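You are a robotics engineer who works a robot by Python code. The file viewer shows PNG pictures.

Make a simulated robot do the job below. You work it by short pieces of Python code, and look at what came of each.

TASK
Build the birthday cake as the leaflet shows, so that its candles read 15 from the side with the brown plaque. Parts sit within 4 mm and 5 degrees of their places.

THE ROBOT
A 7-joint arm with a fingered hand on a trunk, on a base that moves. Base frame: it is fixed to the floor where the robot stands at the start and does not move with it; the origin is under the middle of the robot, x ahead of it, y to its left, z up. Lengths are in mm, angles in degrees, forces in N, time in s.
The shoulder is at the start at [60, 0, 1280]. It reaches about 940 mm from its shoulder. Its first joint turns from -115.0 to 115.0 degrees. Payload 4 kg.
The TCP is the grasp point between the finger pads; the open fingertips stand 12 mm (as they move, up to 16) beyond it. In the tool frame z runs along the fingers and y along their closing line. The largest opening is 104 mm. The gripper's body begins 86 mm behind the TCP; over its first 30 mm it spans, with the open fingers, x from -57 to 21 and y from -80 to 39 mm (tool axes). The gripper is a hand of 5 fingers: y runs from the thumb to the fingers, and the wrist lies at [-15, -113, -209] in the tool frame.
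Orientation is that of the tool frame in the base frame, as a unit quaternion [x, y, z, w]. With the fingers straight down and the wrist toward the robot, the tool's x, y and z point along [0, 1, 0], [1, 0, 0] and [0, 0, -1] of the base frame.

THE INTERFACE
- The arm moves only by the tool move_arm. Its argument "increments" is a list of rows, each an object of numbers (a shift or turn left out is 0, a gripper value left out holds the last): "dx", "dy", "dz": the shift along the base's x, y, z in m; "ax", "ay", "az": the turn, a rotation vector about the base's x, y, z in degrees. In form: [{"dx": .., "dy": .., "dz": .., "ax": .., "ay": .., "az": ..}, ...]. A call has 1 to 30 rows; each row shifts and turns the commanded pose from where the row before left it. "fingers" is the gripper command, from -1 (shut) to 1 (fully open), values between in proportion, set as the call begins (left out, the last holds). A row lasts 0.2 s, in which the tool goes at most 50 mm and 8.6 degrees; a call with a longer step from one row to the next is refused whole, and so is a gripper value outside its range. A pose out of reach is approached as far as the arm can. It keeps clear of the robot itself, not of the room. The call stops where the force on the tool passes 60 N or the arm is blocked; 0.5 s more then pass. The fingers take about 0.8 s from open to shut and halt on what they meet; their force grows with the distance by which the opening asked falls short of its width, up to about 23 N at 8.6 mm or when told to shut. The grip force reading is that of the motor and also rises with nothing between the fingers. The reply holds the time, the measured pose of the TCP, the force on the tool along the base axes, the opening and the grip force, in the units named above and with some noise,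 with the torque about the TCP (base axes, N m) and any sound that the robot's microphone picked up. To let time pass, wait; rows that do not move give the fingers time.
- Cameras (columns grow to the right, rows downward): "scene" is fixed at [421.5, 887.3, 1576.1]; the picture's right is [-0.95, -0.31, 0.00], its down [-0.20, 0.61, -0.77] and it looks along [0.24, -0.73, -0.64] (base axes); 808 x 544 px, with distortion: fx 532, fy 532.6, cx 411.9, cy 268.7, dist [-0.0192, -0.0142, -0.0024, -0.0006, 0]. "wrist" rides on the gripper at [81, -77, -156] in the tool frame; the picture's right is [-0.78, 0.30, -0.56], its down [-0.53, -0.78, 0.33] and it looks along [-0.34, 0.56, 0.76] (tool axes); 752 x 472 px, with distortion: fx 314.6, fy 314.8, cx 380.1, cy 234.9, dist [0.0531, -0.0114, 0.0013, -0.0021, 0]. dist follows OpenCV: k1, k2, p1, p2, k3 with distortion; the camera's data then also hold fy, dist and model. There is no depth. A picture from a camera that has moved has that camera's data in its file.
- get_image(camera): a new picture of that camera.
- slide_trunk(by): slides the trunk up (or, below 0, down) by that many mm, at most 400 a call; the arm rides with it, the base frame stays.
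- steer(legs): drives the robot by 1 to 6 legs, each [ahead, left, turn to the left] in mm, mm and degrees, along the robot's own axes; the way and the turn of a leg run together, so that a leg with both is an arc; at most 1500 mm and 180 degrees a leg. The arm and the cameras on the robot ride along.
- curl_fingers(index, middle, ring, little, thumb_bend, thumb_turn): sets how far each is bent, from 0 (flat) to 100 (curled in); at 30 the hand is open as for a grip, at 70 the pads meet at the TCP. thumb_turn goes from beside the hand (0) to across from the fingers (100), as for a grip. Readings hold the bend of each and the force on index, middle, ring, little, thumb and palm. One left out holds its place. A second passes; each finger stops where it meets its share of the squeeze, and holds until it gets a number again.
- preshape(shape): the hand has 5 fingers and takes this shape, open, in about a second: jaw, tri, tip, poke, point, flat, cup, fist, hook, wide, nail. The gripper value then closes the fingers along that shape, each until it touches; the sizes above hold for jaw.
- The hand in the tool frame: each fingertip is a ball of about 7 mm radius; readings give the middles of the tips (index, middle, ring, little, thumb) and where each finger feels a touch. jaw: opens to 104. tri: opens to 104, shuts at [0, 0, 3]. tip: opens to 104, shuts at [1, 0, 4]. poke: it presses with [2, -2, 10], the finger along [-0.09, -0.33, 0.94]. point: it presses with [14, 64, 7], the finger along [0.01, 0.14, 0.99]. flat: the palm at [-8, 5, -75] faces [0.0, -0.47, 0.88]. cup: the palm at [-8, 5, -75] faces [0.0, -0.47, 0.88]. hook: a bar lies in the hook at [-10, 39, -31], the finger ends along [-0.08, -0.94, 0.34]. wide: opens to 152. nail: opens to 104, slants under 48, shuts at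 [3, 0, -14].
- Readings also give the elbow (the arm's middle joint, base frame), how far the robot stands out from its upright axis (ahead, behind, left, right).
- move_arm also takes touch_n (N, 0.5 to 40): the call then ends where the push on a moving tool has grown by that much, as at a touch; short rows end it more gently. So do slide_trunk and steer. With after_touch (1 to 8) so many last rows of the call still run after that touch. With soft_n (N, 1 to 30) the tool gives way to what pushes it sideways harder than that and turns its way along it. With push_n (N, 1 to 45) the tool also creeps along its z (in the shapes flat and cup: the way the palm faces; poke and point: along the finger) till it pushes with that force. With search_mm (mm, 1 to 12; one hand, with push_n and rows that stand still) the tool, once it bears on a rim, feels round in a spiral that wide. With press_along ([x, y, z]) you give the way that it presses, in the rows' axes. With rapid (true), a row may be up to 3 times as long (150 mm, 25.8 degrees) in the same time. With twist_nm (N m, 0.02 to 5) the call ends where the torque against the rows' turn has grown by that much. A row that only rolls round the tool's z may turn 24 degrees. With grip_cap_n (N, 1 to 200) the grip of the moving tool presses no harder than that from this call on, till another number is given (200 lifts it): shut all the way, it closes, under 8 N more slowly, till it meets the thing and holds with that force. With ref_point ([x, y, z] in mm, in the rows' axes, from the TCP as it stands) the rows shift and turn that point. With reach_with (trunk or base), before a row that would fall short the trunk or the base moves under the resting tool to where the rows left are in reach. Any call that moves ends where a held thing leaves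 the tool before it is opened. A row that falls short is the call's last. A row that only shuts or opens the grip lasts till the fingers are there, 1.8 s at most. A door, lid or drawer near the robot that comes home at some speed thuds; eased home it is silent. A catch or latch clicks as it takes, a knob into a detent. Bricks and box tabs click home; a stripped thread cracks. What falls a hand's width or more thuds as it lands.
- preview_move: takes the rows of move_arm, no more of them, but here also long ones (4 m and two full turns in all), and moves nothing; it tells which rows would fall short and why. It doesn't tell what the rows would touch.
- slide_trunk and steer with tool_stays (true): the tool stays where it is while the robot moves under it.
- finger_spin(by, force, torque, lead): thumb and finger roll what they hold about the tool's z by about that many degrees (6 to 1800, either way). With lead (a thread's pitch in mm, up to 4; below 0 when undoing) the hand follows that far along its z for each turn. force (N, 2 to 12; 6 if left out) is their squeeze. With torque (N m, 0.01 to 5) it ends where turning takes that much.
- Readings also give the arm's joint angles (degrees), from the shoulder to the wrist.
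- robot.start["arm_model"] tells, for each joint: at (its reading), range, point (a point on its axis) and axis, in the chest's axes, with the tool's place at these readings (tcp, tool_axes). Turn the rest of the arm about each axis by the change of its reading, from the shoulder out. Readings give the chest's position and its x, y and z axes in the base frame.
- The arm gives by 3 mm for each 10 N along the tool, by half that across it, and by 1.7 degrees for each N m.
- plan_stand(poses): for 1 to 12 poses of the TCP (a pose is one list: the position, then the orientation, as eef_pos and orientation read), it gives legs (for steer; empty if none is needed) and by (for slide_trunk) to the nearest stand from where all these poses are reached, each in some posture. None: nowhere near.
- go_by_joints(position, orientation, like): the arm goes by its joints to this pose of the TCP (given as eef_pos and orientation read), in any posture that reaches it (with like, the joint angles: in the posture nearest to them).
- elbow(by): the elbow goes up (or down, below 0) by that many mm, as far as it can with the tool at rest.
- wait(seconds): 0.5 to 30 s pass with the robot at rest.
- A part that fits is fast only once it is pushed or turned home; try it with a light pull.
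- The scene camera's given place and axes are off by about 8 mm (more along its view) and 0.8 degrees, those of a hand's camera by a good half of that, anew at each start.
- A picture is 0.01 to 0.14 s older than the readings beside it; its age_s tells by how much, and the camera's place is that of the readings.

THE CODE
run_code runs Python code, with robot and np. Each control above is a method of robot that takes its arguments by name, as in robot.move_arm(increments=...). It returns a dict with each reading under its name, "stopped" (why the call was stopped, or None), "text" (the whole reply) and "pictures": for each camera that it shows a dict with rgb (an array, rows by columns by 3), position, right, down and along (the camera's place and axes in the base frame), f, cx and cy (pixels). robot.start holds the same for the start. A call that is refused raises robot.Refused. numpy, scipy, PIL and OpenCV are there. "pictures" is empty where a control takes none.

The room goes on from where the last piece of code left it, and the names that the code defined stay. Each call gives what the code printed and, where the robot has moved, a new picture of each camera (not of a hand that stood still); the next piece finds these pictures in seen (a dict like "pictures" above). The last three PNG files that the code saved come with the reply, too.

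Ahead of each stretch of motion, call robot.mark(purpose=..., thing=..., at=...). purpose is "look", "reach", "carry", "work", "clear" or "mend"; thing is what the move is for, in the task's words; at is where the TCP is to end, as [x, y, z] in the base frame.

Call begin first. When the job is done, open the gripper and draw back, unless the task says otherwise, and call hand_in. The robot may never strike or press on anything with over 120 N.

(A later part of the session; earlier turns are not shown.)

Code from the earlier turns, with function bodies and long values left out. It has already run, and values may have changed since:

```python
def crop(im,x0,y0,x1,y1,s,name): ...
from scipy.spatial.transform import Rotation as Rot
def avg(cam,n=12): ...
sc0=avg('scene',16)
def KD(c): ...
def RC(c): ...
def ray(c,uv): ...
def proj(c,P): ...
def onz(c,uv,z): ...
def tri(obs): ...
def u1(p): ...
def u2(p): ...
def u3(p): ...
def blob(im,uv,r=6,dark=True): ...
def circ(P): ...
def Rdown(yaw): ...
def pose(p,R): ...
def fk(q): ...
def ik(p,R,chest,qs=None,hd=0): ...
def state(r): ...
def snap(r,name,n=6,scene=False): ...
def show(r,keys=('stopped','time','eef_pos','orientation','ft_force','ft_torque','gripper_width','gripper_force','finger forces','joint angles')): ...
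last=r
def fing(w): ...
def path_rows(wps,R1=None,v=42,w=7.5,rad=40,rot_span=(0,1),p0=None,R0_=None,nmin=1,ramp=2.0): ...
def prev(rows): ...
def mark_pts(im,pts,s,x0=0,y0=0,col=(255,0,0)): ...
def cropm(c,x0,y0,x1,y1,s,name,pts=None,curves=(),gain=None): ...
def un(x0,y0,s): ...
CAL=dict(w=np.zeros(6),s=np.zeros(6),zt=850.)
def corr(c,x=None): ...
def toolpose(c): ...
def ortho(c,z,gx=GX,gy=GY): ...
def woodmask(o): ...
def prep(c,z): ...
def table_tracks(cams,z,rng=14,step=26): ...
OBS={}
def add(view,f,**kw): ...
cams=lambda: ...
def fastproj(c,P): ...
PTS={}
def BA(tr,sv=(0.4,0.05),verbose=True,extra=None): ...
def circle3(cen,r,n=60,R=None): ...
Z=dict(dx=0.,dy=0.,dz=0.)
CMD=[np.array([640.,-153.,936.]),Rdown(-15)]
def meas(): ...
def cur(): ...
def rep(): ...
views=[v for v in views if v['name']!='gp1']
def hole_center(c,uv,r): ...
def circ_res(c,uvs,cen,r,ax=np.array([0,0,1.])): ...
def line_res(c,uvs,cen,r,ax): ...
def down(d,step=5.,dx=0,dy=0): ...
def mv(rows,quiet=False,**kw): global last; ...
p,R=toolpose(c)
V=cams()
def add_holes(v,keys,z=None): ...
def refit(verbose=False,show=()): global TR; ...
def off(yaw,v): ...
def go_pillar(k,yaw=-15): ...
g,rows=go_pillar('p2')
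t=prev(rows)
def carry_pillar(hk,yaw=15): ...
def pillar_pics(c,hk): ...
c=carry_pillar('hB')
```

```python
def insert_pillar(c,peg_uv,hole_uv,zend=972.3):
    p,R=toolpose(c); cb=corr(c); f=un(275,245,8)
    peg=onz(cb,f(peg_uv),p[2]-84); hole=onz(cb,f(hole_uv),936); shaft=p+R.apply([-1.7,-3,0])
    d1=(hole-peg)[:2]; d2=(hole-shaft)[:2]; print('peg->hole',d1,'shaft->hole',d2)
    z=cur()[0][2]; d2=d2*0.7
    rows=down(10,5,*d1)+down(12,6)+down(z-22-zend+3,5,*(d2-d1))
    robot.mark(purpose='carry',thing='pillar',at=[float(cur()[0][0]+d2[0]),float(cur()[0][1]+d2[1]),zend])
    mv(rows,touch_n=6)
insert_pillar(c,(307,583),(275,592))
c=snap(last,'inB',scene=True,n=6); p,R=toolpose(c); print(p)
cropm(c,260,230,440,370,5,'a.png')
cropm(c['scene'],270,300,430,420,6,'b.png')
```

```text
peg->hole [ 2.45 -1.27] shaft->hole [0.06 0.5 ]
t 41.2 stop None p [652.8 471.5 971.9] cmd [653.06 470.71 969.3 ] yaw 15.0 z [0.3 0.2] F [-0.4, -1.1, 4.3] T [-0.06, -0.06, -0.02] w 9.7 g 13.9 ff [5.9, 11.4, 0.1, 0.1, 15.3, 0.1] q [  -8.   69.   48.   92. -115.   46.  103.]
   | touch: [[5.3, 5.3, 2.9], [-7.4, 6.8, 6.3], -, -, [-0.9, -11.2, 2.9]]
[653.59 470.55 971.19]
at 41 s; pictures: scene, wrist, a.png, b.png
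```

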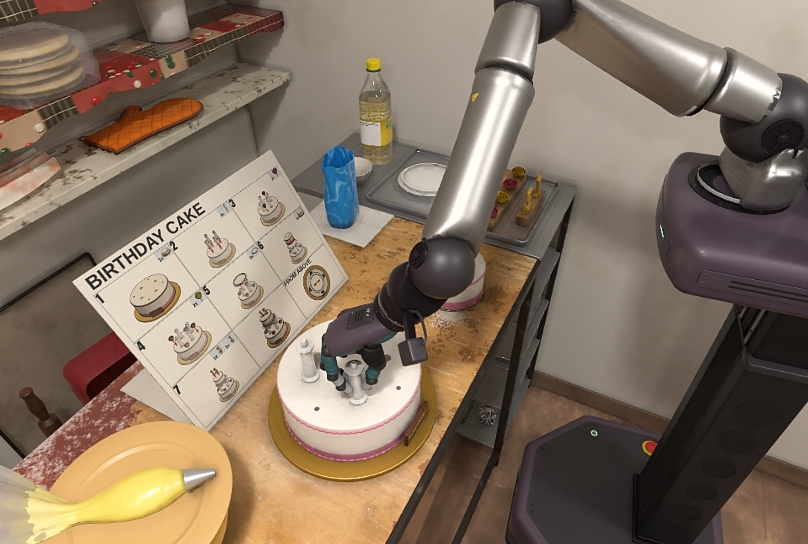

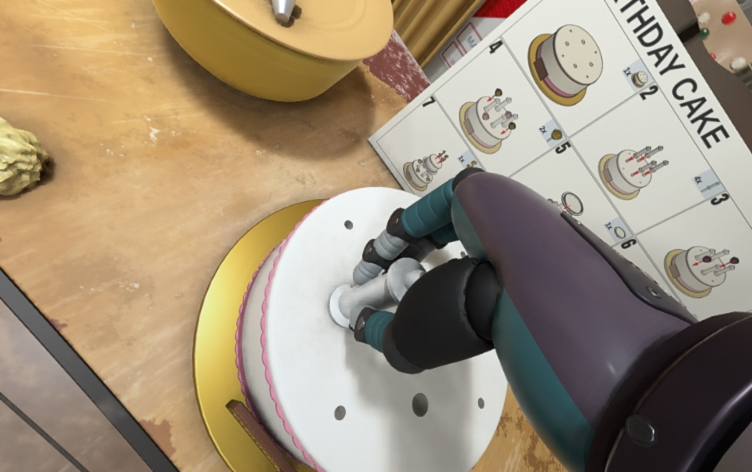

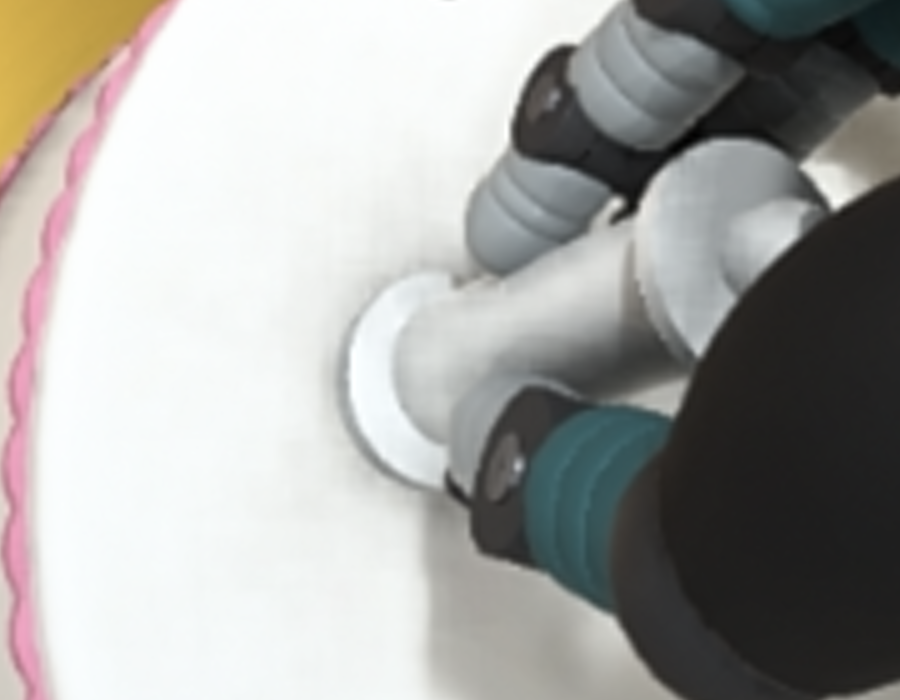

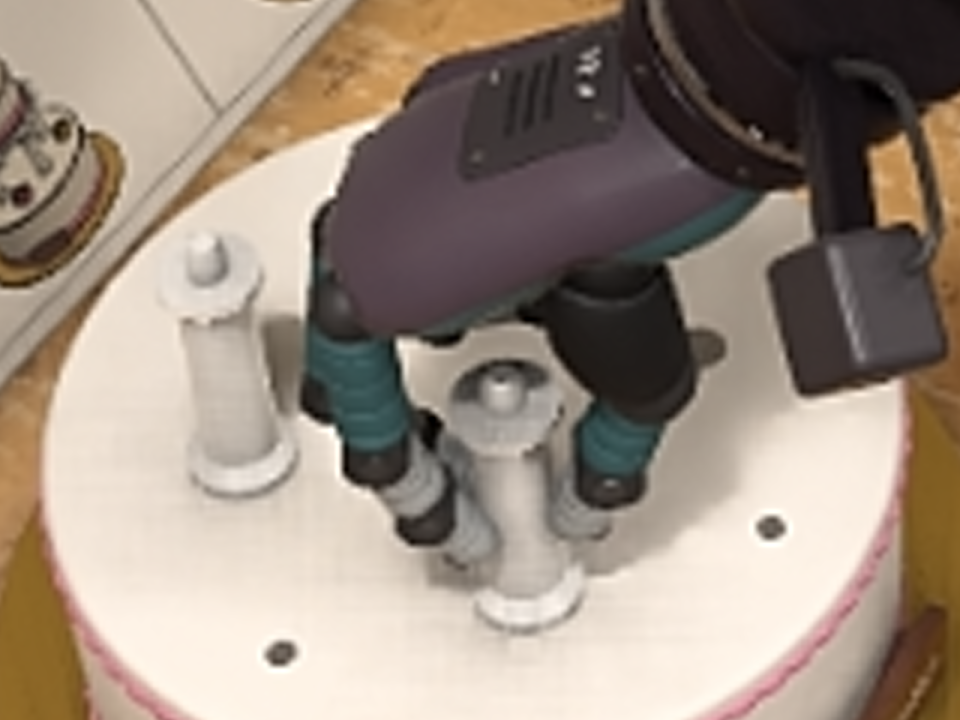

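```python
V=cams()
for n in ('nearhB','inB'): add_holes(V[n],['hA','hF','hR','hL'])
V['nearhB']['table']=True; V['atp2']['table']=True
refit(show=['p3','p4','hA','hB','hC','hD','hL','hF','hR']); print(CAL)
def fetch_pillar(k):
    g,rows=go_pillar(k); print(g,len(rows)); t=prev(rows)
    if 'every row is in reach' not in t: return None
    p=cur()[0]
    robot.mark(purpose='clear',thing='pillar',at=p.tolist())
    mv([Z],fingers=fing(50),quiet=True)
    robot.mark(purpose='reach',thing='pillar',at=g.tolist())
    mv(rows[1:])
    c=snap(last,'at'+k,scene=True); cc=corr(c)
    cropm(c,250,170,480,400,4,'a.png',None,[proj(cc,circle3(PTS[k]+[0,0,1.5],13)),proj(cc,circle3(PTS[k]-[0,0,64],13.7))])
    cropm(c,280,30,520,280,5,'b.png')
    return c
c=fetch_pillar('p3')
```

```text
p3 [ 620.03 -288.63  969.27]
p4 [ 609.05 -355.1   968.68]
hA [638.16 383.46 935.1 ]
hB [650.79 466.9  936.12]
hC [721.14 370.21 935.05]
hD [733.81 453.77 935.92]
hL [699.21 503.73 936.13]
hF [601.31 432.06 935.42]
hR [672.37 334.55 936.57]
{'w': array([ 5.53,  2.26,  2.08, -0.3 , -0.5 , -0.09]), 's': array([-6.55, -2.38,  1.55, -0.4 , -0.1 , -0.1 ]), 'zt': np.float64(841.0547083543294)}
[ 623.07 -288.1   936.  ] 25
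preview: every row is in reach
fingertips at the last pose, as now bent (base frame): [[632.0, -281.0, 933.0], [630.0, -298.0, 932.0], [612.0, -310.0, 1001.0], [608.0, -321.0, 1007.0], [607.0, -284.0, 933.0]]
t 49.4 stop None p [ 622.8 -288.6  935.7] cmd [ 623.07 -288.1   936.  ] yaw -15.0 z [0.1 0.1] F [0.5, 0.3, 0.2] T [-0.01, -0.01, 0.02] w 50.3 g 0.0 ff [0.0, 0.1, 0.0, 0.1, 0.0, 0.1] q [  61.   64.   15.   84. -111.  -12.   72.]
at 49 s; pictures: scene, wrist, a.png, b.png
```

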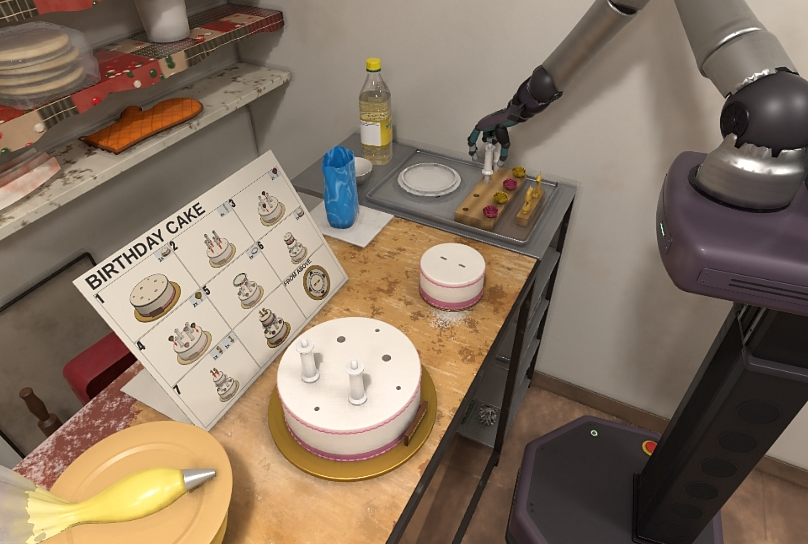

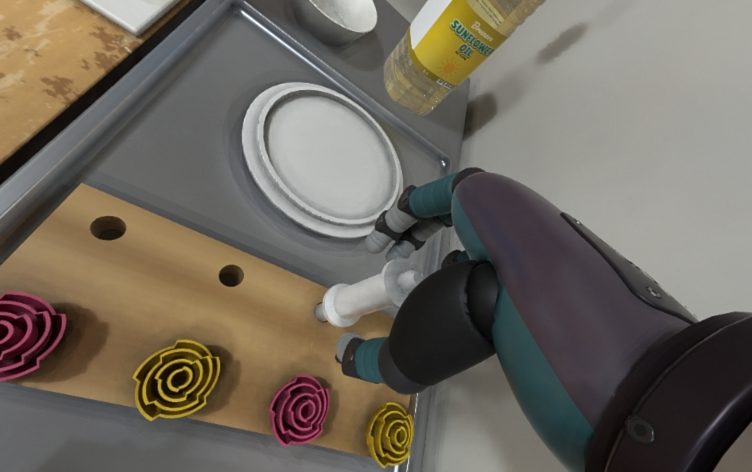

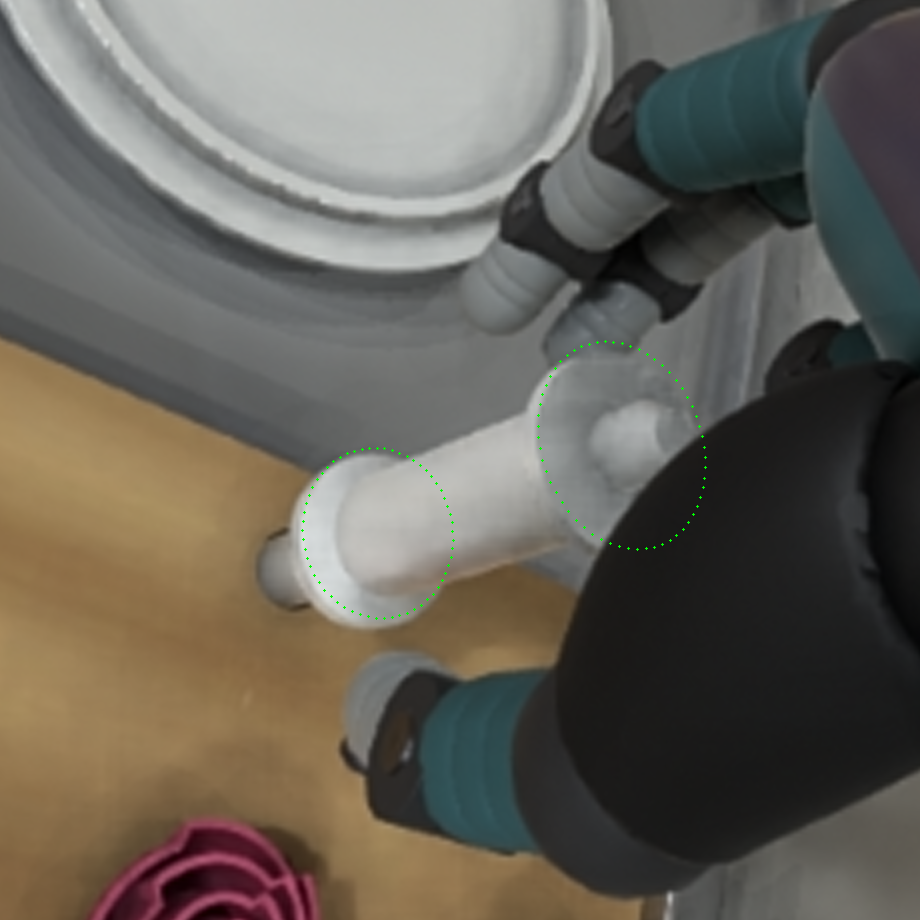

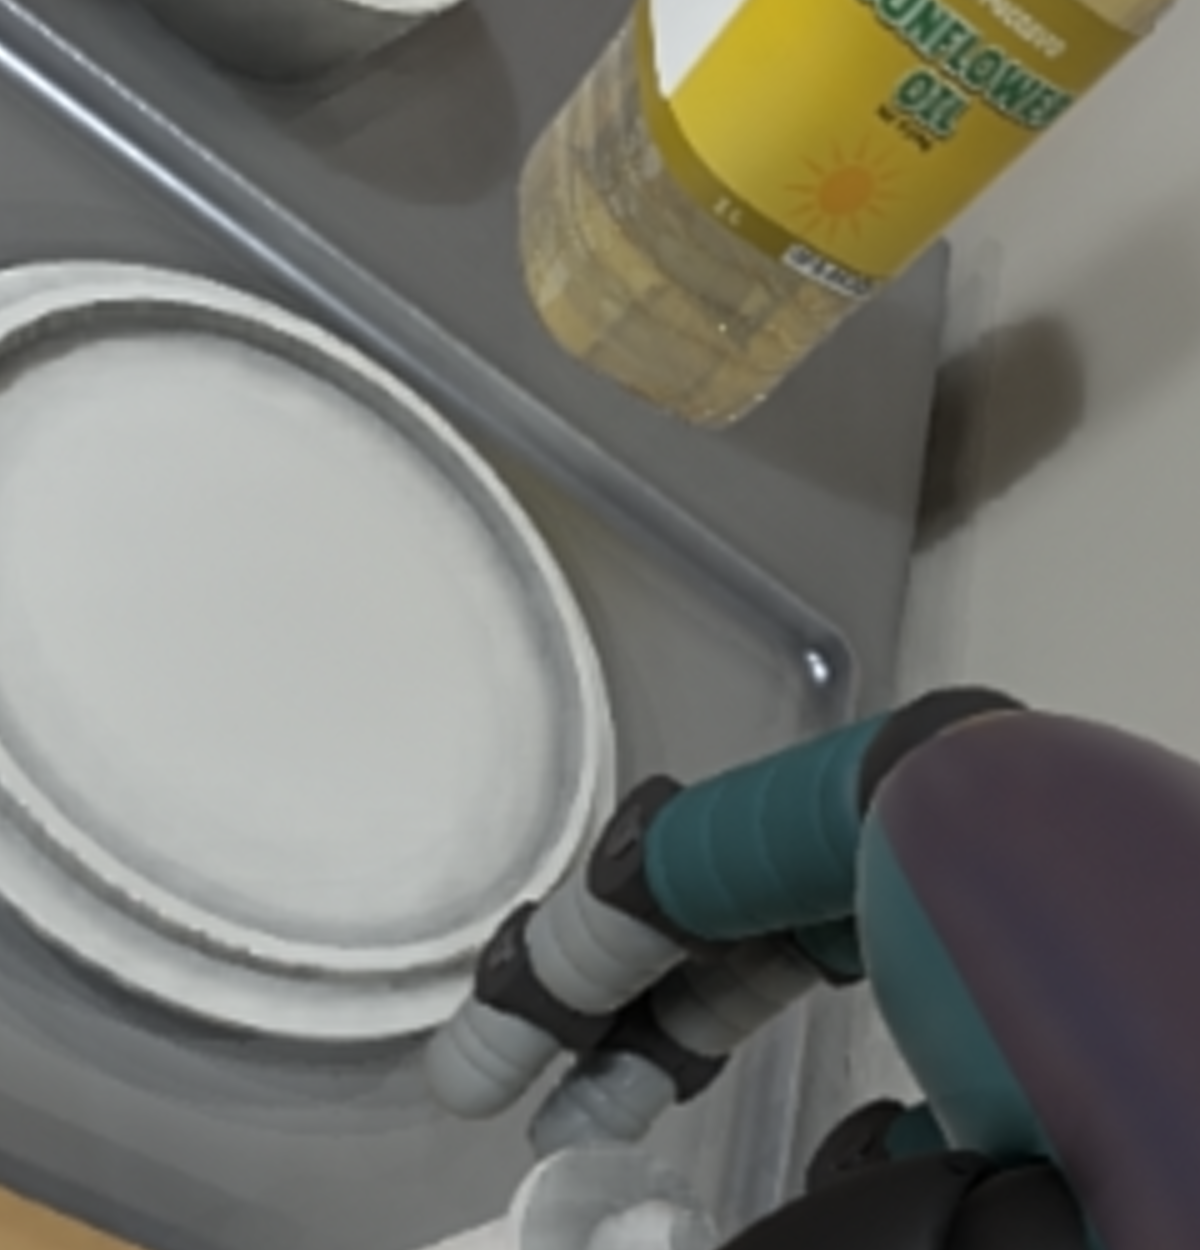

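```python
c=carry_pillar('hC')
if c: pillar_pics(c,'hC')
```

```text
t 52.2 stop None p [ 623.4 -287.8  933.8] cmd [ 623.07 -288.1   936.  ] yaw -15.0 z [0.1 0.2] F [-0.3, 0.1, -0.2] T [0.01, 0.01, -0.02] w 9.9 g 9.5 ff [5.5, 4.7, 0.0, 0.0, 9.3, 0.0] q [  61.   64.   15.   84. -111.  -11.   71.]
   | mean force: [-0.05, -0.08, 0.0]
   | touch: [[6.7, 8.0, 3.5], [-5.2, 7.7, 3.9], -, -, [-0.4, -9.4, 3.1]]
preview: every row is in reach
fingertips at the last pose, as now bent (base frame): [[732.0, 387.0, 1032.0], [736.0, 369.0, 1032.0], [724.0, 349.0, 1100.0], [726.0, 338.0, 1106.0], [710.0, 371.0, 1033.0]]
t 57.8 stop None p [ 724.6  374.9 1036.8] cmd [ 723.54  373.71 1036.  ] yaw 15.1 z [0.4 0.3] F [1.2, 0.3, -0.1] T [-0.01, 0.0, 0.0] w 10.6 g 14.2 ff [9.5, 7.6, 0.0, 0.0, 13.2, 0.0] q [ -2.  53.  35.  93. -97.  27.  87.]
   | touch: [[6.2, 8.3, 4.5], [-6.4, 8.3, 5.1], -, -, [0.0, -8.7, 2.2]]
at 58 s; pictures: scene, wrist, a.png, b.png
```

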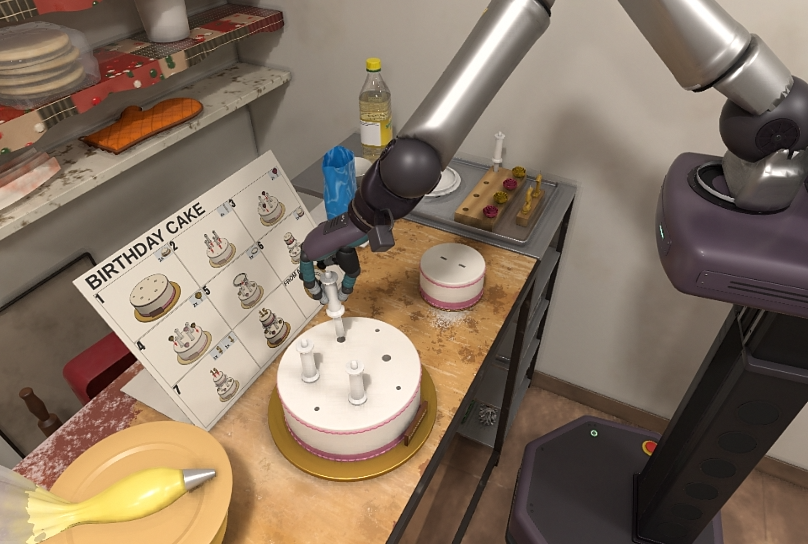

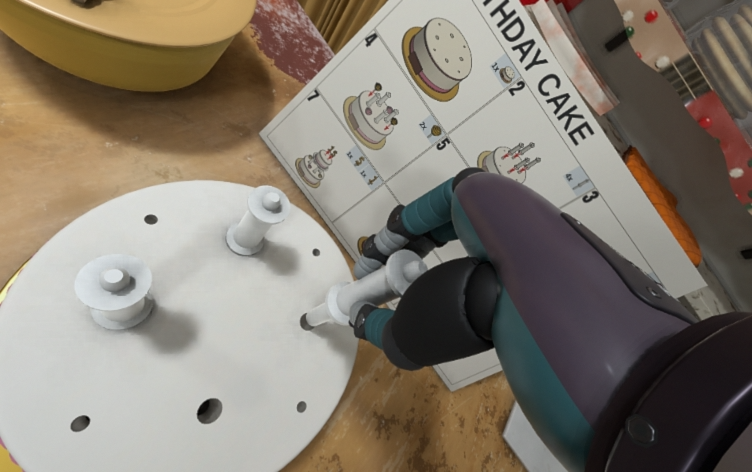

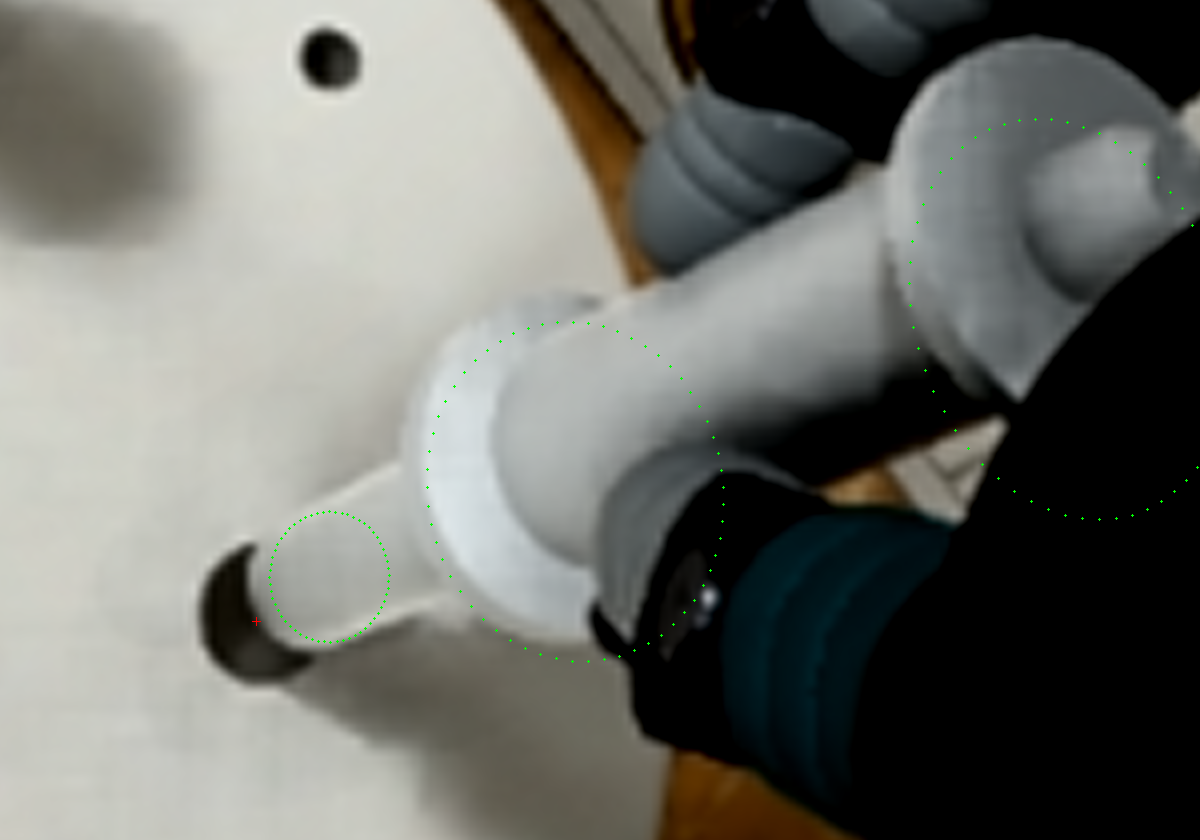

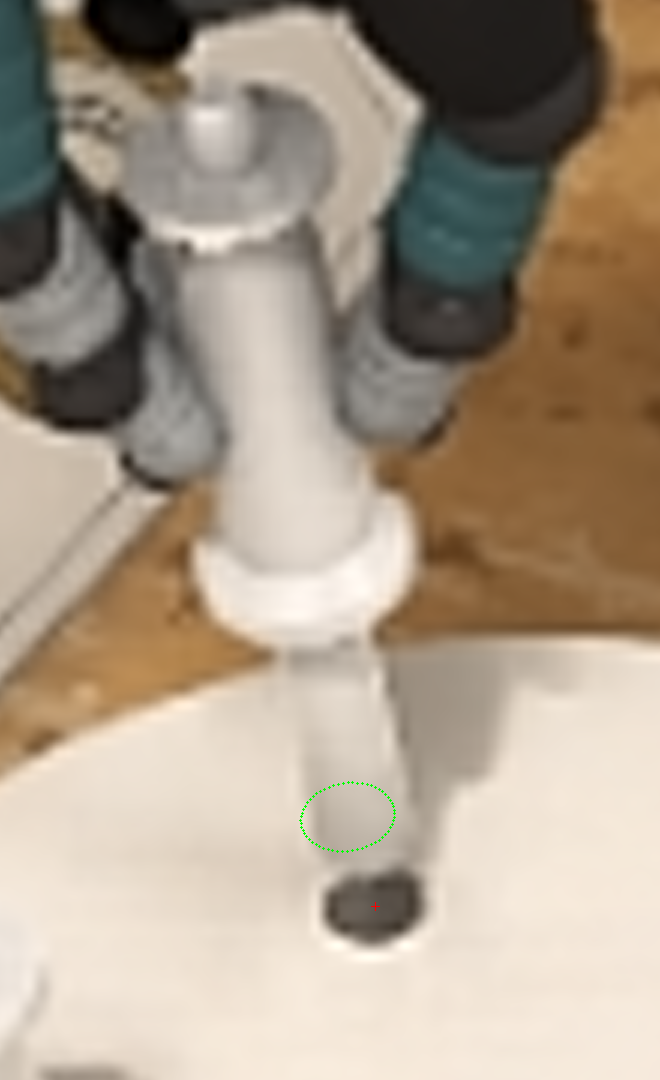

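```python
def insert_pillar(c,peg_uv,hole_uv,sh,zend=972.0):
    p,R=toolpose(c); cb=corr(c); f=un(275,245,8)
    peg=onz(cb,f(peg_uv),p[2]-84); hole=onz(cb,f(hole_uv),936); shaft=p+R.apply([sh[0],sh[1],0])
    d1=(hole-peg)[:2]; d2=(hole-shaft)[:2]; print('peg->hole',d1,'shaft->hole',d2)
    z=cur()[0][2]; d2=d1+(d2-d1)*0.8
    rows=down(10,5,*d1)+down(12,6)+down(z-22-zend+3,5,*(d2-d1))
    robot.mark(purpose='carry',thing='pillar',at=[float(cur()[0][0]+d2[0]),float(cur()[0][1]+d2[1]),zend])
    mv(rows,touch_n=6)
insert_pillar(c,(313,583),(265,614),(0,0.3))
c=snap(last,'inC',scene=True,n=6); p,R=toolpose(c); print(p)
cropm(c,260,230,440,370,5,'a.png')
cropm(c['scene'],270,280,430,420,6,'b.png')
```

```text
peg->hole [ 0.6  -1.91] shaft->hole [-3.41 -3.2 ]
t 61.0 stop None p [720.7 373.7 970.7] cmd [720.93 370.76 969.  ] yaw 15.1 z [0.4 0.3] F [0.8, 0.3, 2.7] T [0.01, -0.02, 0.02] w 10.4 g 13.6 ff [10.2, 9.0, 0.0, 0.0, 12.8, 0.0] q [  -3.   62.   32.   92. -114.   27.  102.]
   | touch: [[5.5, 7.9, 3.4], [-6.2, 8.0, 5.7], -, -, [0.0, -9.1, 3.4]]
[721.06 371.73 969.32]
at 61 s; pictures: scene, wrist, a.png, b.png
```

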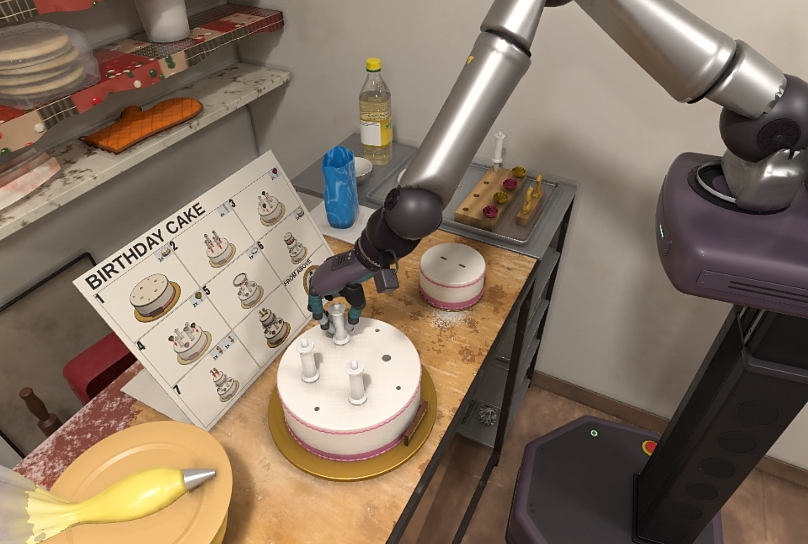

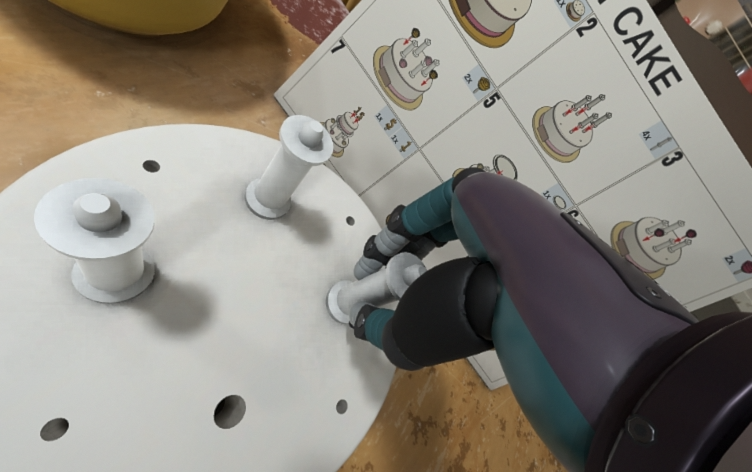

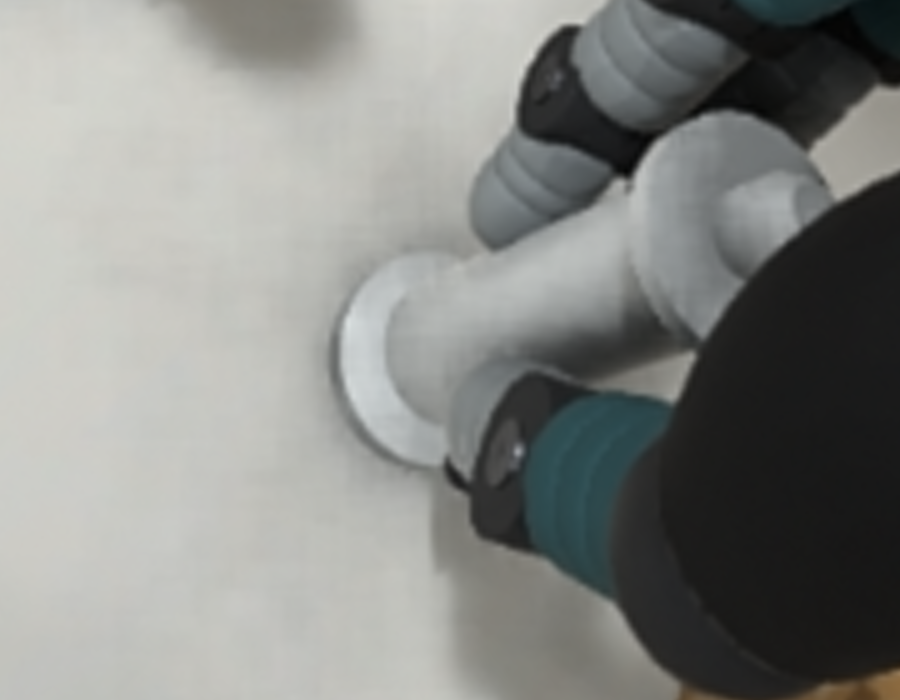

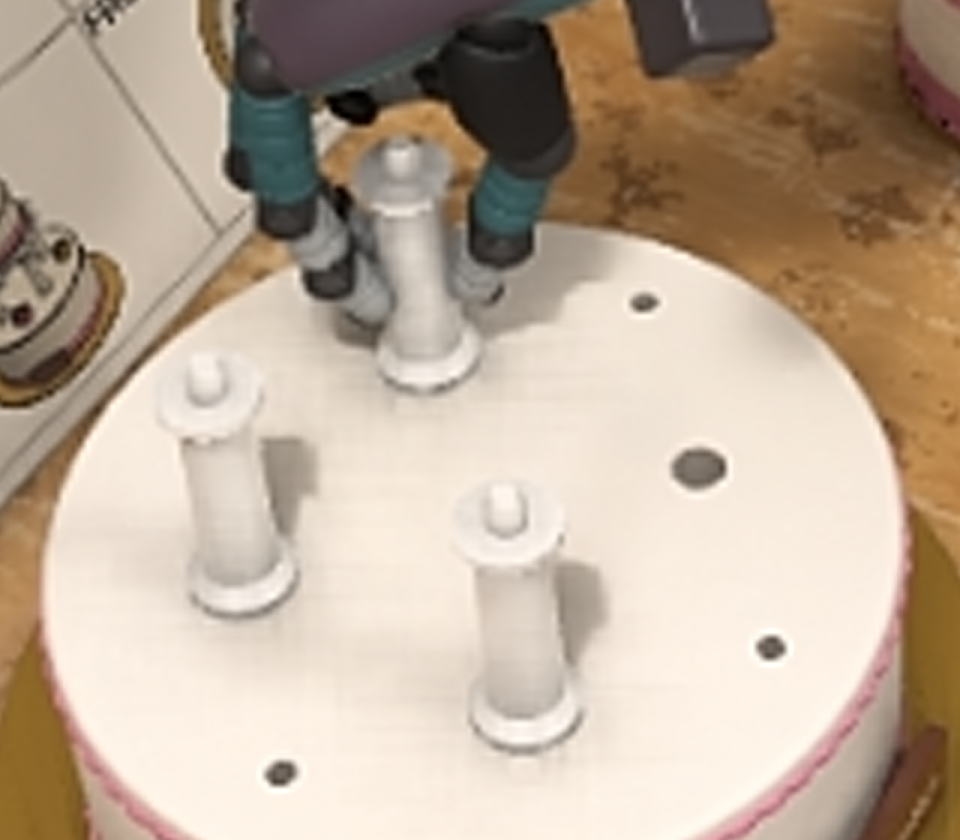

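```python
V=cams()
for n in ('nearhC','inC'): add_holes(V[n],['hA','hF','hR','hL','hK'])
refit(show=['p4','hA','hB','hC','hD','hL','hF','hR','hK']); print(CAL)
PTS['p4']=PTS['p3']+(PTS['p3']-PTS['p1'])/2*0.6+(PTS['p4']-PTS['p3'])*0.4+[-0.7,0,0]; print(PTS['p4'])
c=fetch_pillar('p4')
cropm(c,150,30,420,280,5,'b.png')
```

```text
p4 [ 609.04 -355.06  968.69]
hA [637.85 384.31 936.2 ]
hB [650.81 467.03 936.19]
hC [721.19 370.31 935.11]
hD [733.87 453.9  935.97]
hL [699.27 503.88 936.16]
hF [601.22 432.43 936.02]
hR [672.57 334.44 936.35]
hK [770.56 405.95 936.52]
{'w': array([ 5.57,  2.25,  1.92, -0.3 , -0.51, -0.09]), 's': array([-6.7 , -2.64,  1.19, -0.42, -0.09, -0.1 ]), 'zt': np.float64(841.1145416711057)}
[ 608.79 -355.64  969.02]
[ 611.83 -355.11  936.  ] 24
preview: every row is in reach
fingertips at the last pose, as now bent (base frame): [[623.0, -349.0, 932.0], [619.0, -366.0, 933.0], [600.0, -377.0, 1001.0], [595.0, -388.0, 1006.0], [597.0, -350.0, 932.0]]
t 68.6 stop None p [ 610.5 -354.1  936.1] cmd [ 611.83 -355.11  936.  ] yaw -14.8 z [0.3 0. ] F [0.1, 0.2, 0.2] T [0.0, -0.02, 0.0] w 49.5 g 0.0 ff [0.0, 0.0, 0.0, 0.1, 0.0, 0.0] q [  55.   68.   -2.   72. -110.  -26.   79.]
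at 69 s; pictures: scene, wrist, a.png, b.png
```

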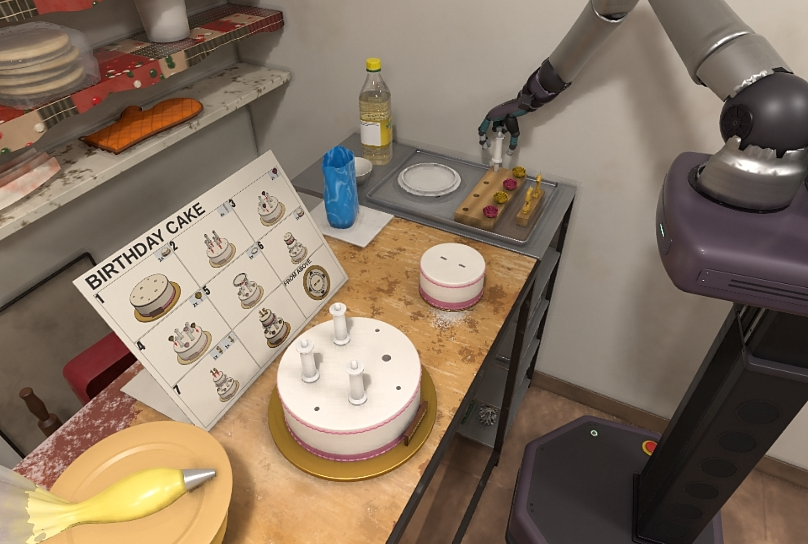

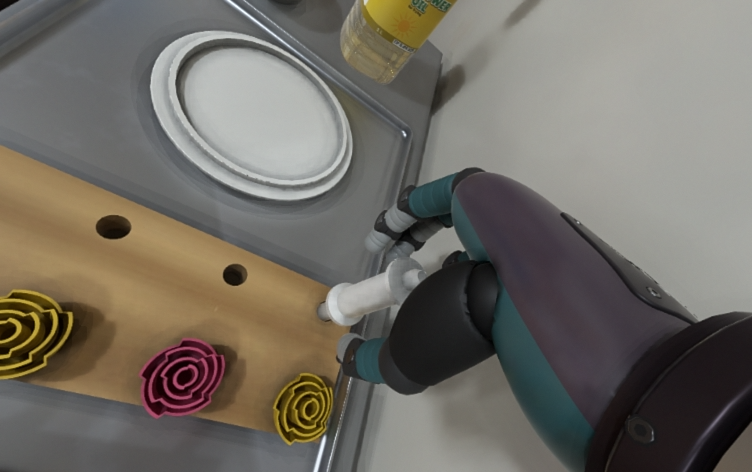

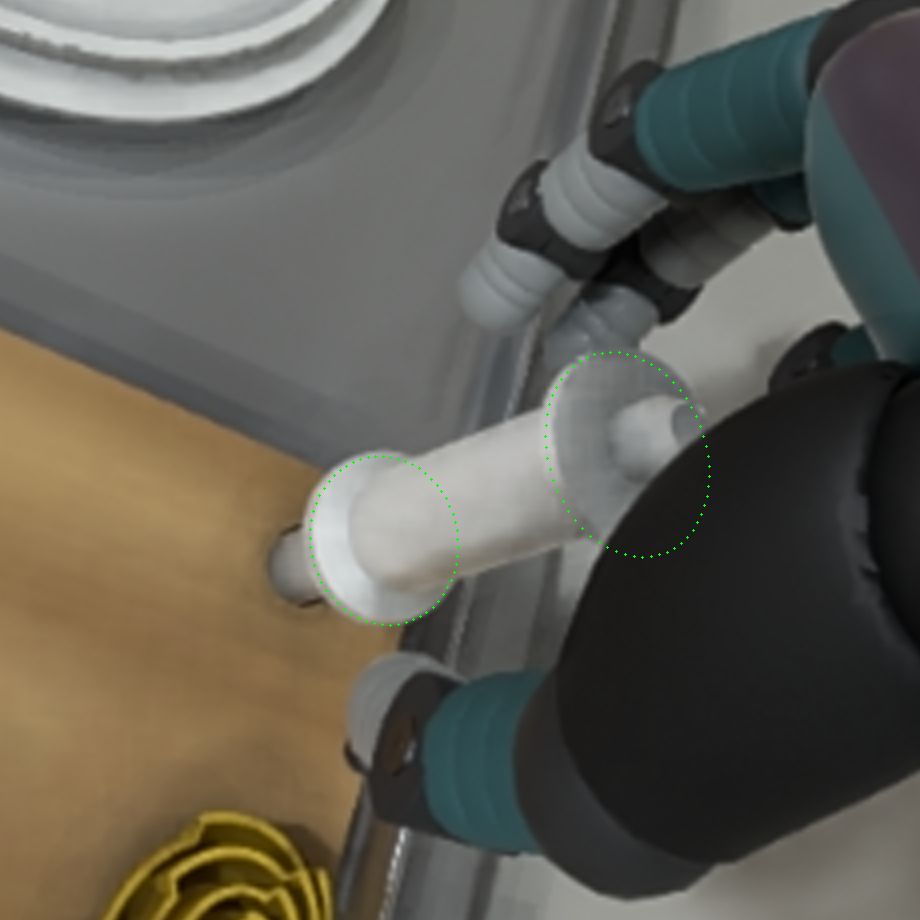

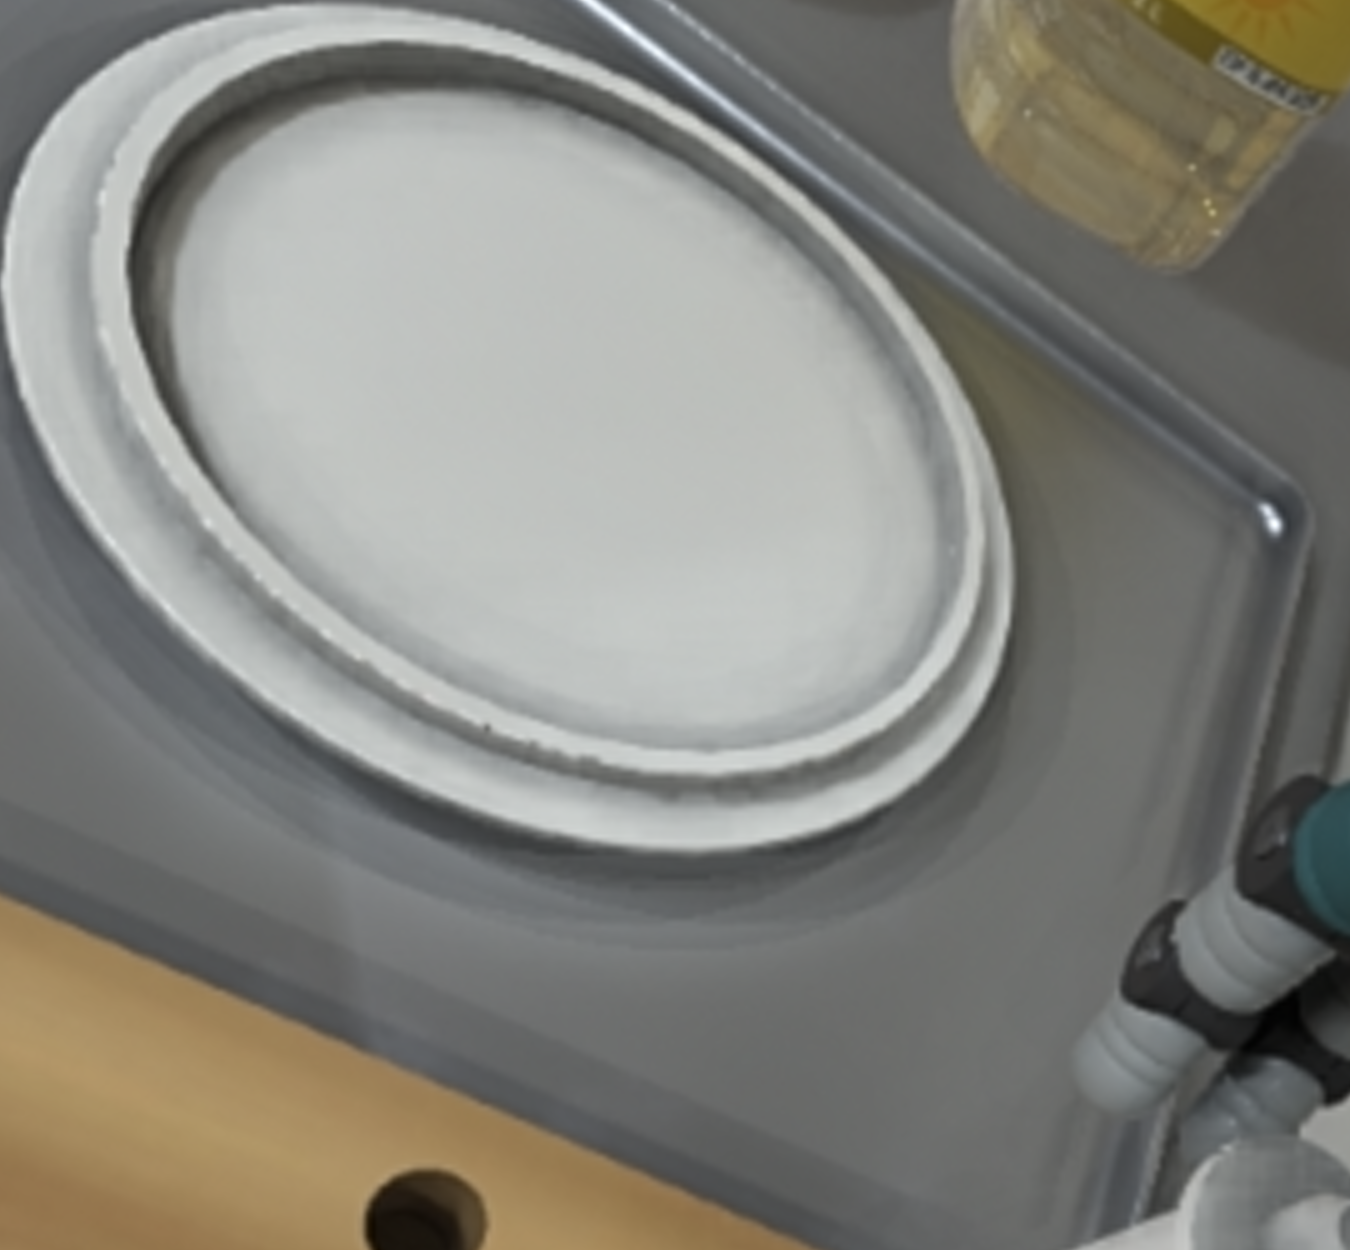

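```python
c=carry_pillar('hA')
if c: pillar_pics(c,'hA')
```

```text
t 70.7 stop None p [ 610.5 -354.   936. ] cmd [ 611.83 -355.11  936.  ] yaw -14.8 z [0.3 0.2] F [0.1, 0.7, -0.8] T [0.02, 0.02, -0.01] w 11.7 g 10.2 ff [3.7, 4.8, 0.2, 0.0, 8.6, 0.0] q [  55.   68.   -2.   73. -110.  -26.   78.]
   | mean force: [0.24, -0.23, 0.09]
   | touch: [[6.3, 5.7, 3.7], [-6.3, 6.5, 3.8], -, -, [-0.8, -10.4, 2.7]]
preview: every row is in reach
fingertips at the last pose, as now bent (base frame): [[646.0, 400.0, 1032.0], [652.0, 383.0, 1032.0], [639.0, 362.0, 1094.0], [641.0, 352.0, 1101.0], [624.0, 384.0, 1033.0]]
t 77.0 stop None p [ 639.2  389.4 1035.3] cmd [ 640.25  387.81 1036.  ] yaw 15.0 z [ 0.1 -0.1] F [0.9, 0.9, -0.2] T [0.01, -0.02, -0.04] w 9.4 g 14.0 ff [4.8, 7.8, 0.0, 0.1, 12.8, 0.0] q [-51.  43. -22. 107. -10.  -3.  34.]
   | touch: [[6.7, 5.7, 3.6], [-7.0, 6.5, 3.9], -, -, [-1.3, -9.5, 2.7]]
at 77 s; pictures: scene, wrist, a.png, b.png
```

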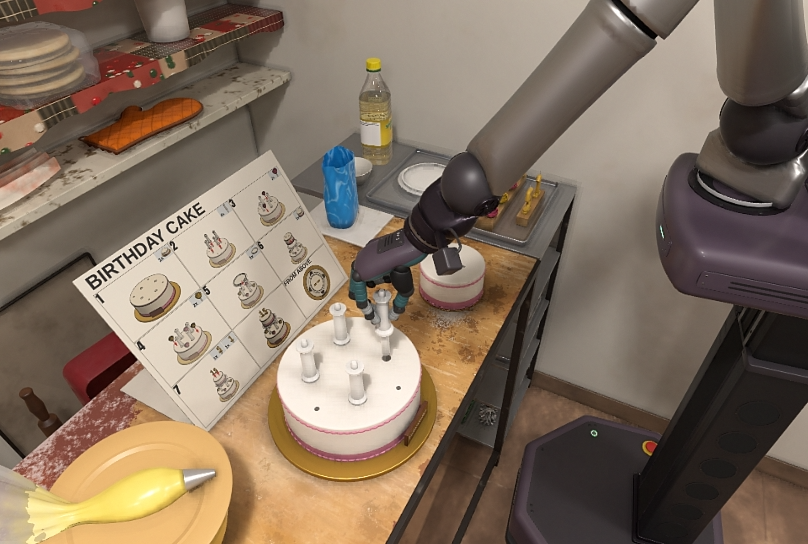

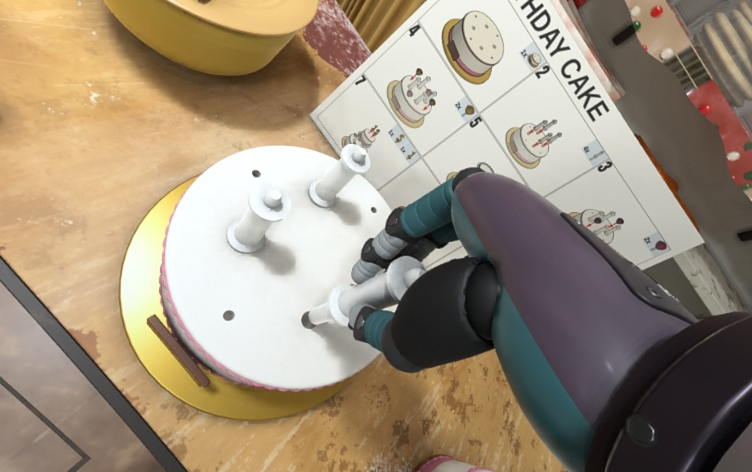

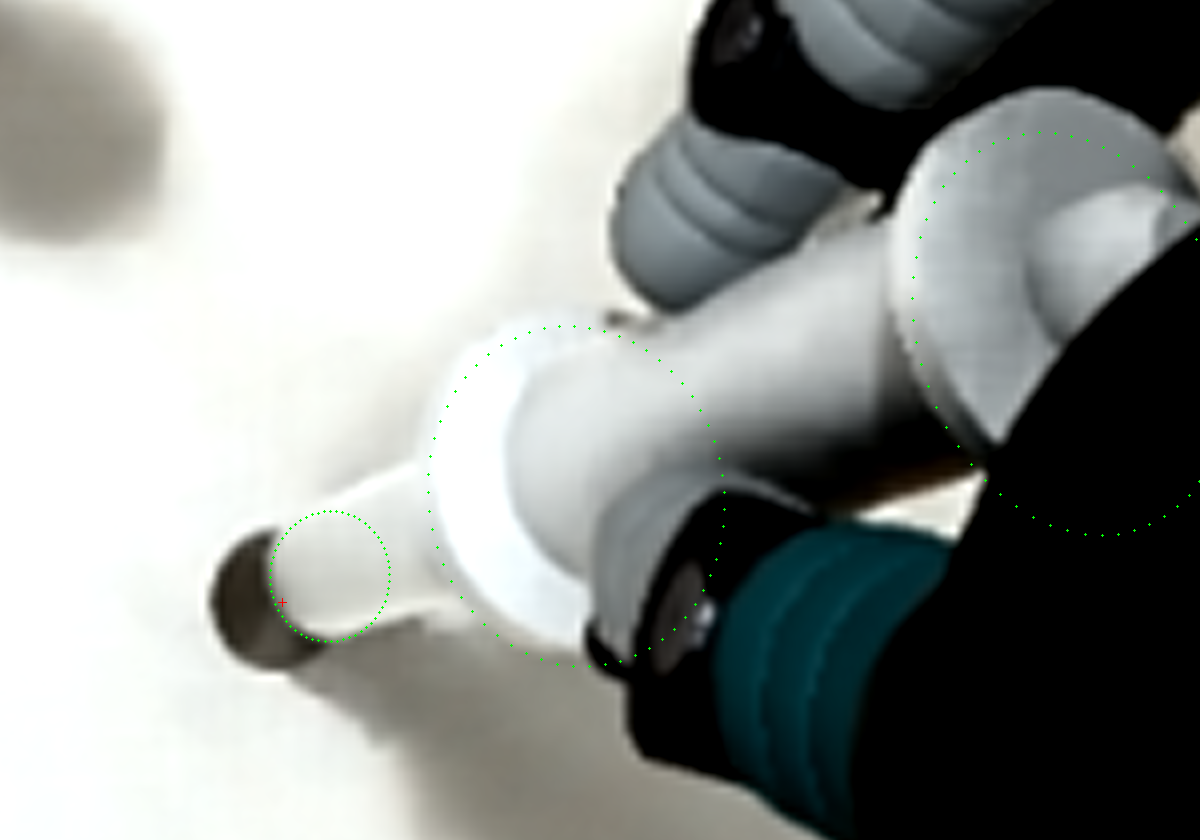

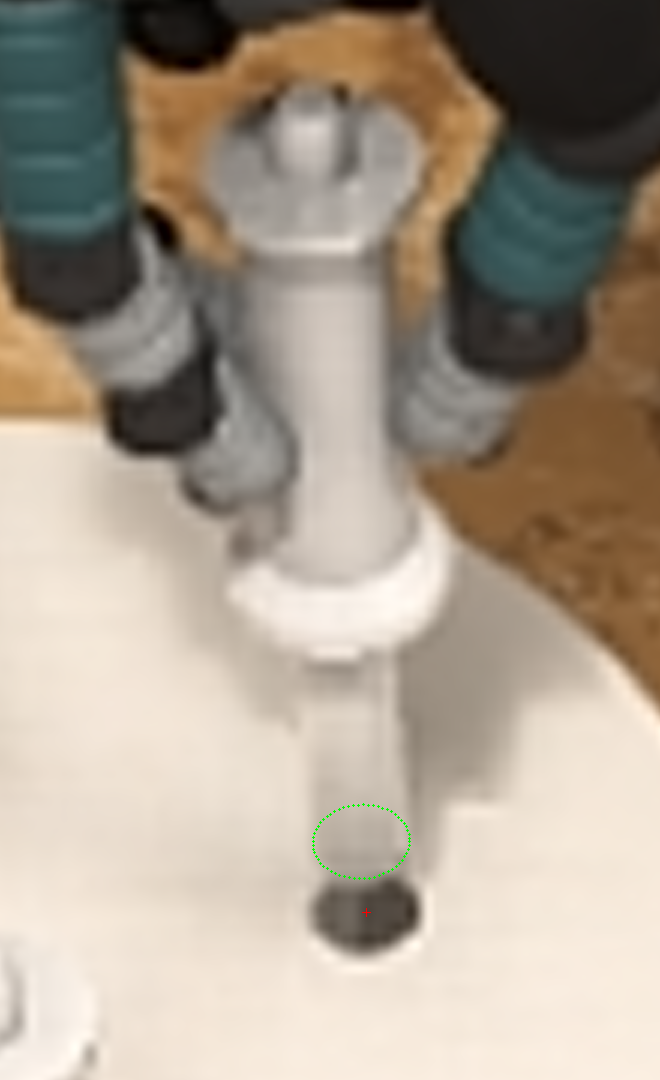

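```python
insert_pillar(c,(330,571),(276,599),(-0.6,-1.2),zend=971.3)
c=snap(last,'inA',scene=True,n=6); p,R=toolpose(c); print(p)
cropm(c,260,230,440,370,5,'a.png')
cropm(c['scene'],270,280,430,420,6,'b.png')
V=cams()
cropm(V['atp2'],120,325,500,472,4,'c.png')
```

```text
peg->hole [-0.06 -1.06] shaft->hole [-1.25 -2.44]
t 80.3 stop None p [638.7 386.1 970.3] cmd [639.24 385.65 968.3 ] yaw 15.1 z [0.3 0.2] F [-0.4, 0.2, 4.7] T [-0.01, -0.02, -0.01] w 9.5 g 14.4 ff [5.3, 8.9, 0.0, 0.0, 14.1, 0.0] q [-52.  54. -23. 105.  -8. -11.  37.]
   | touch: [[6.5, 5.2, 3.9], [-6.4, 7.1, 4.8], -, -, [-1.7, -9.9, 2.3]]
[638.27 385.18 970.94]
at 80 s; pictures: scene, wrist, a.png, b.png, c.png
```

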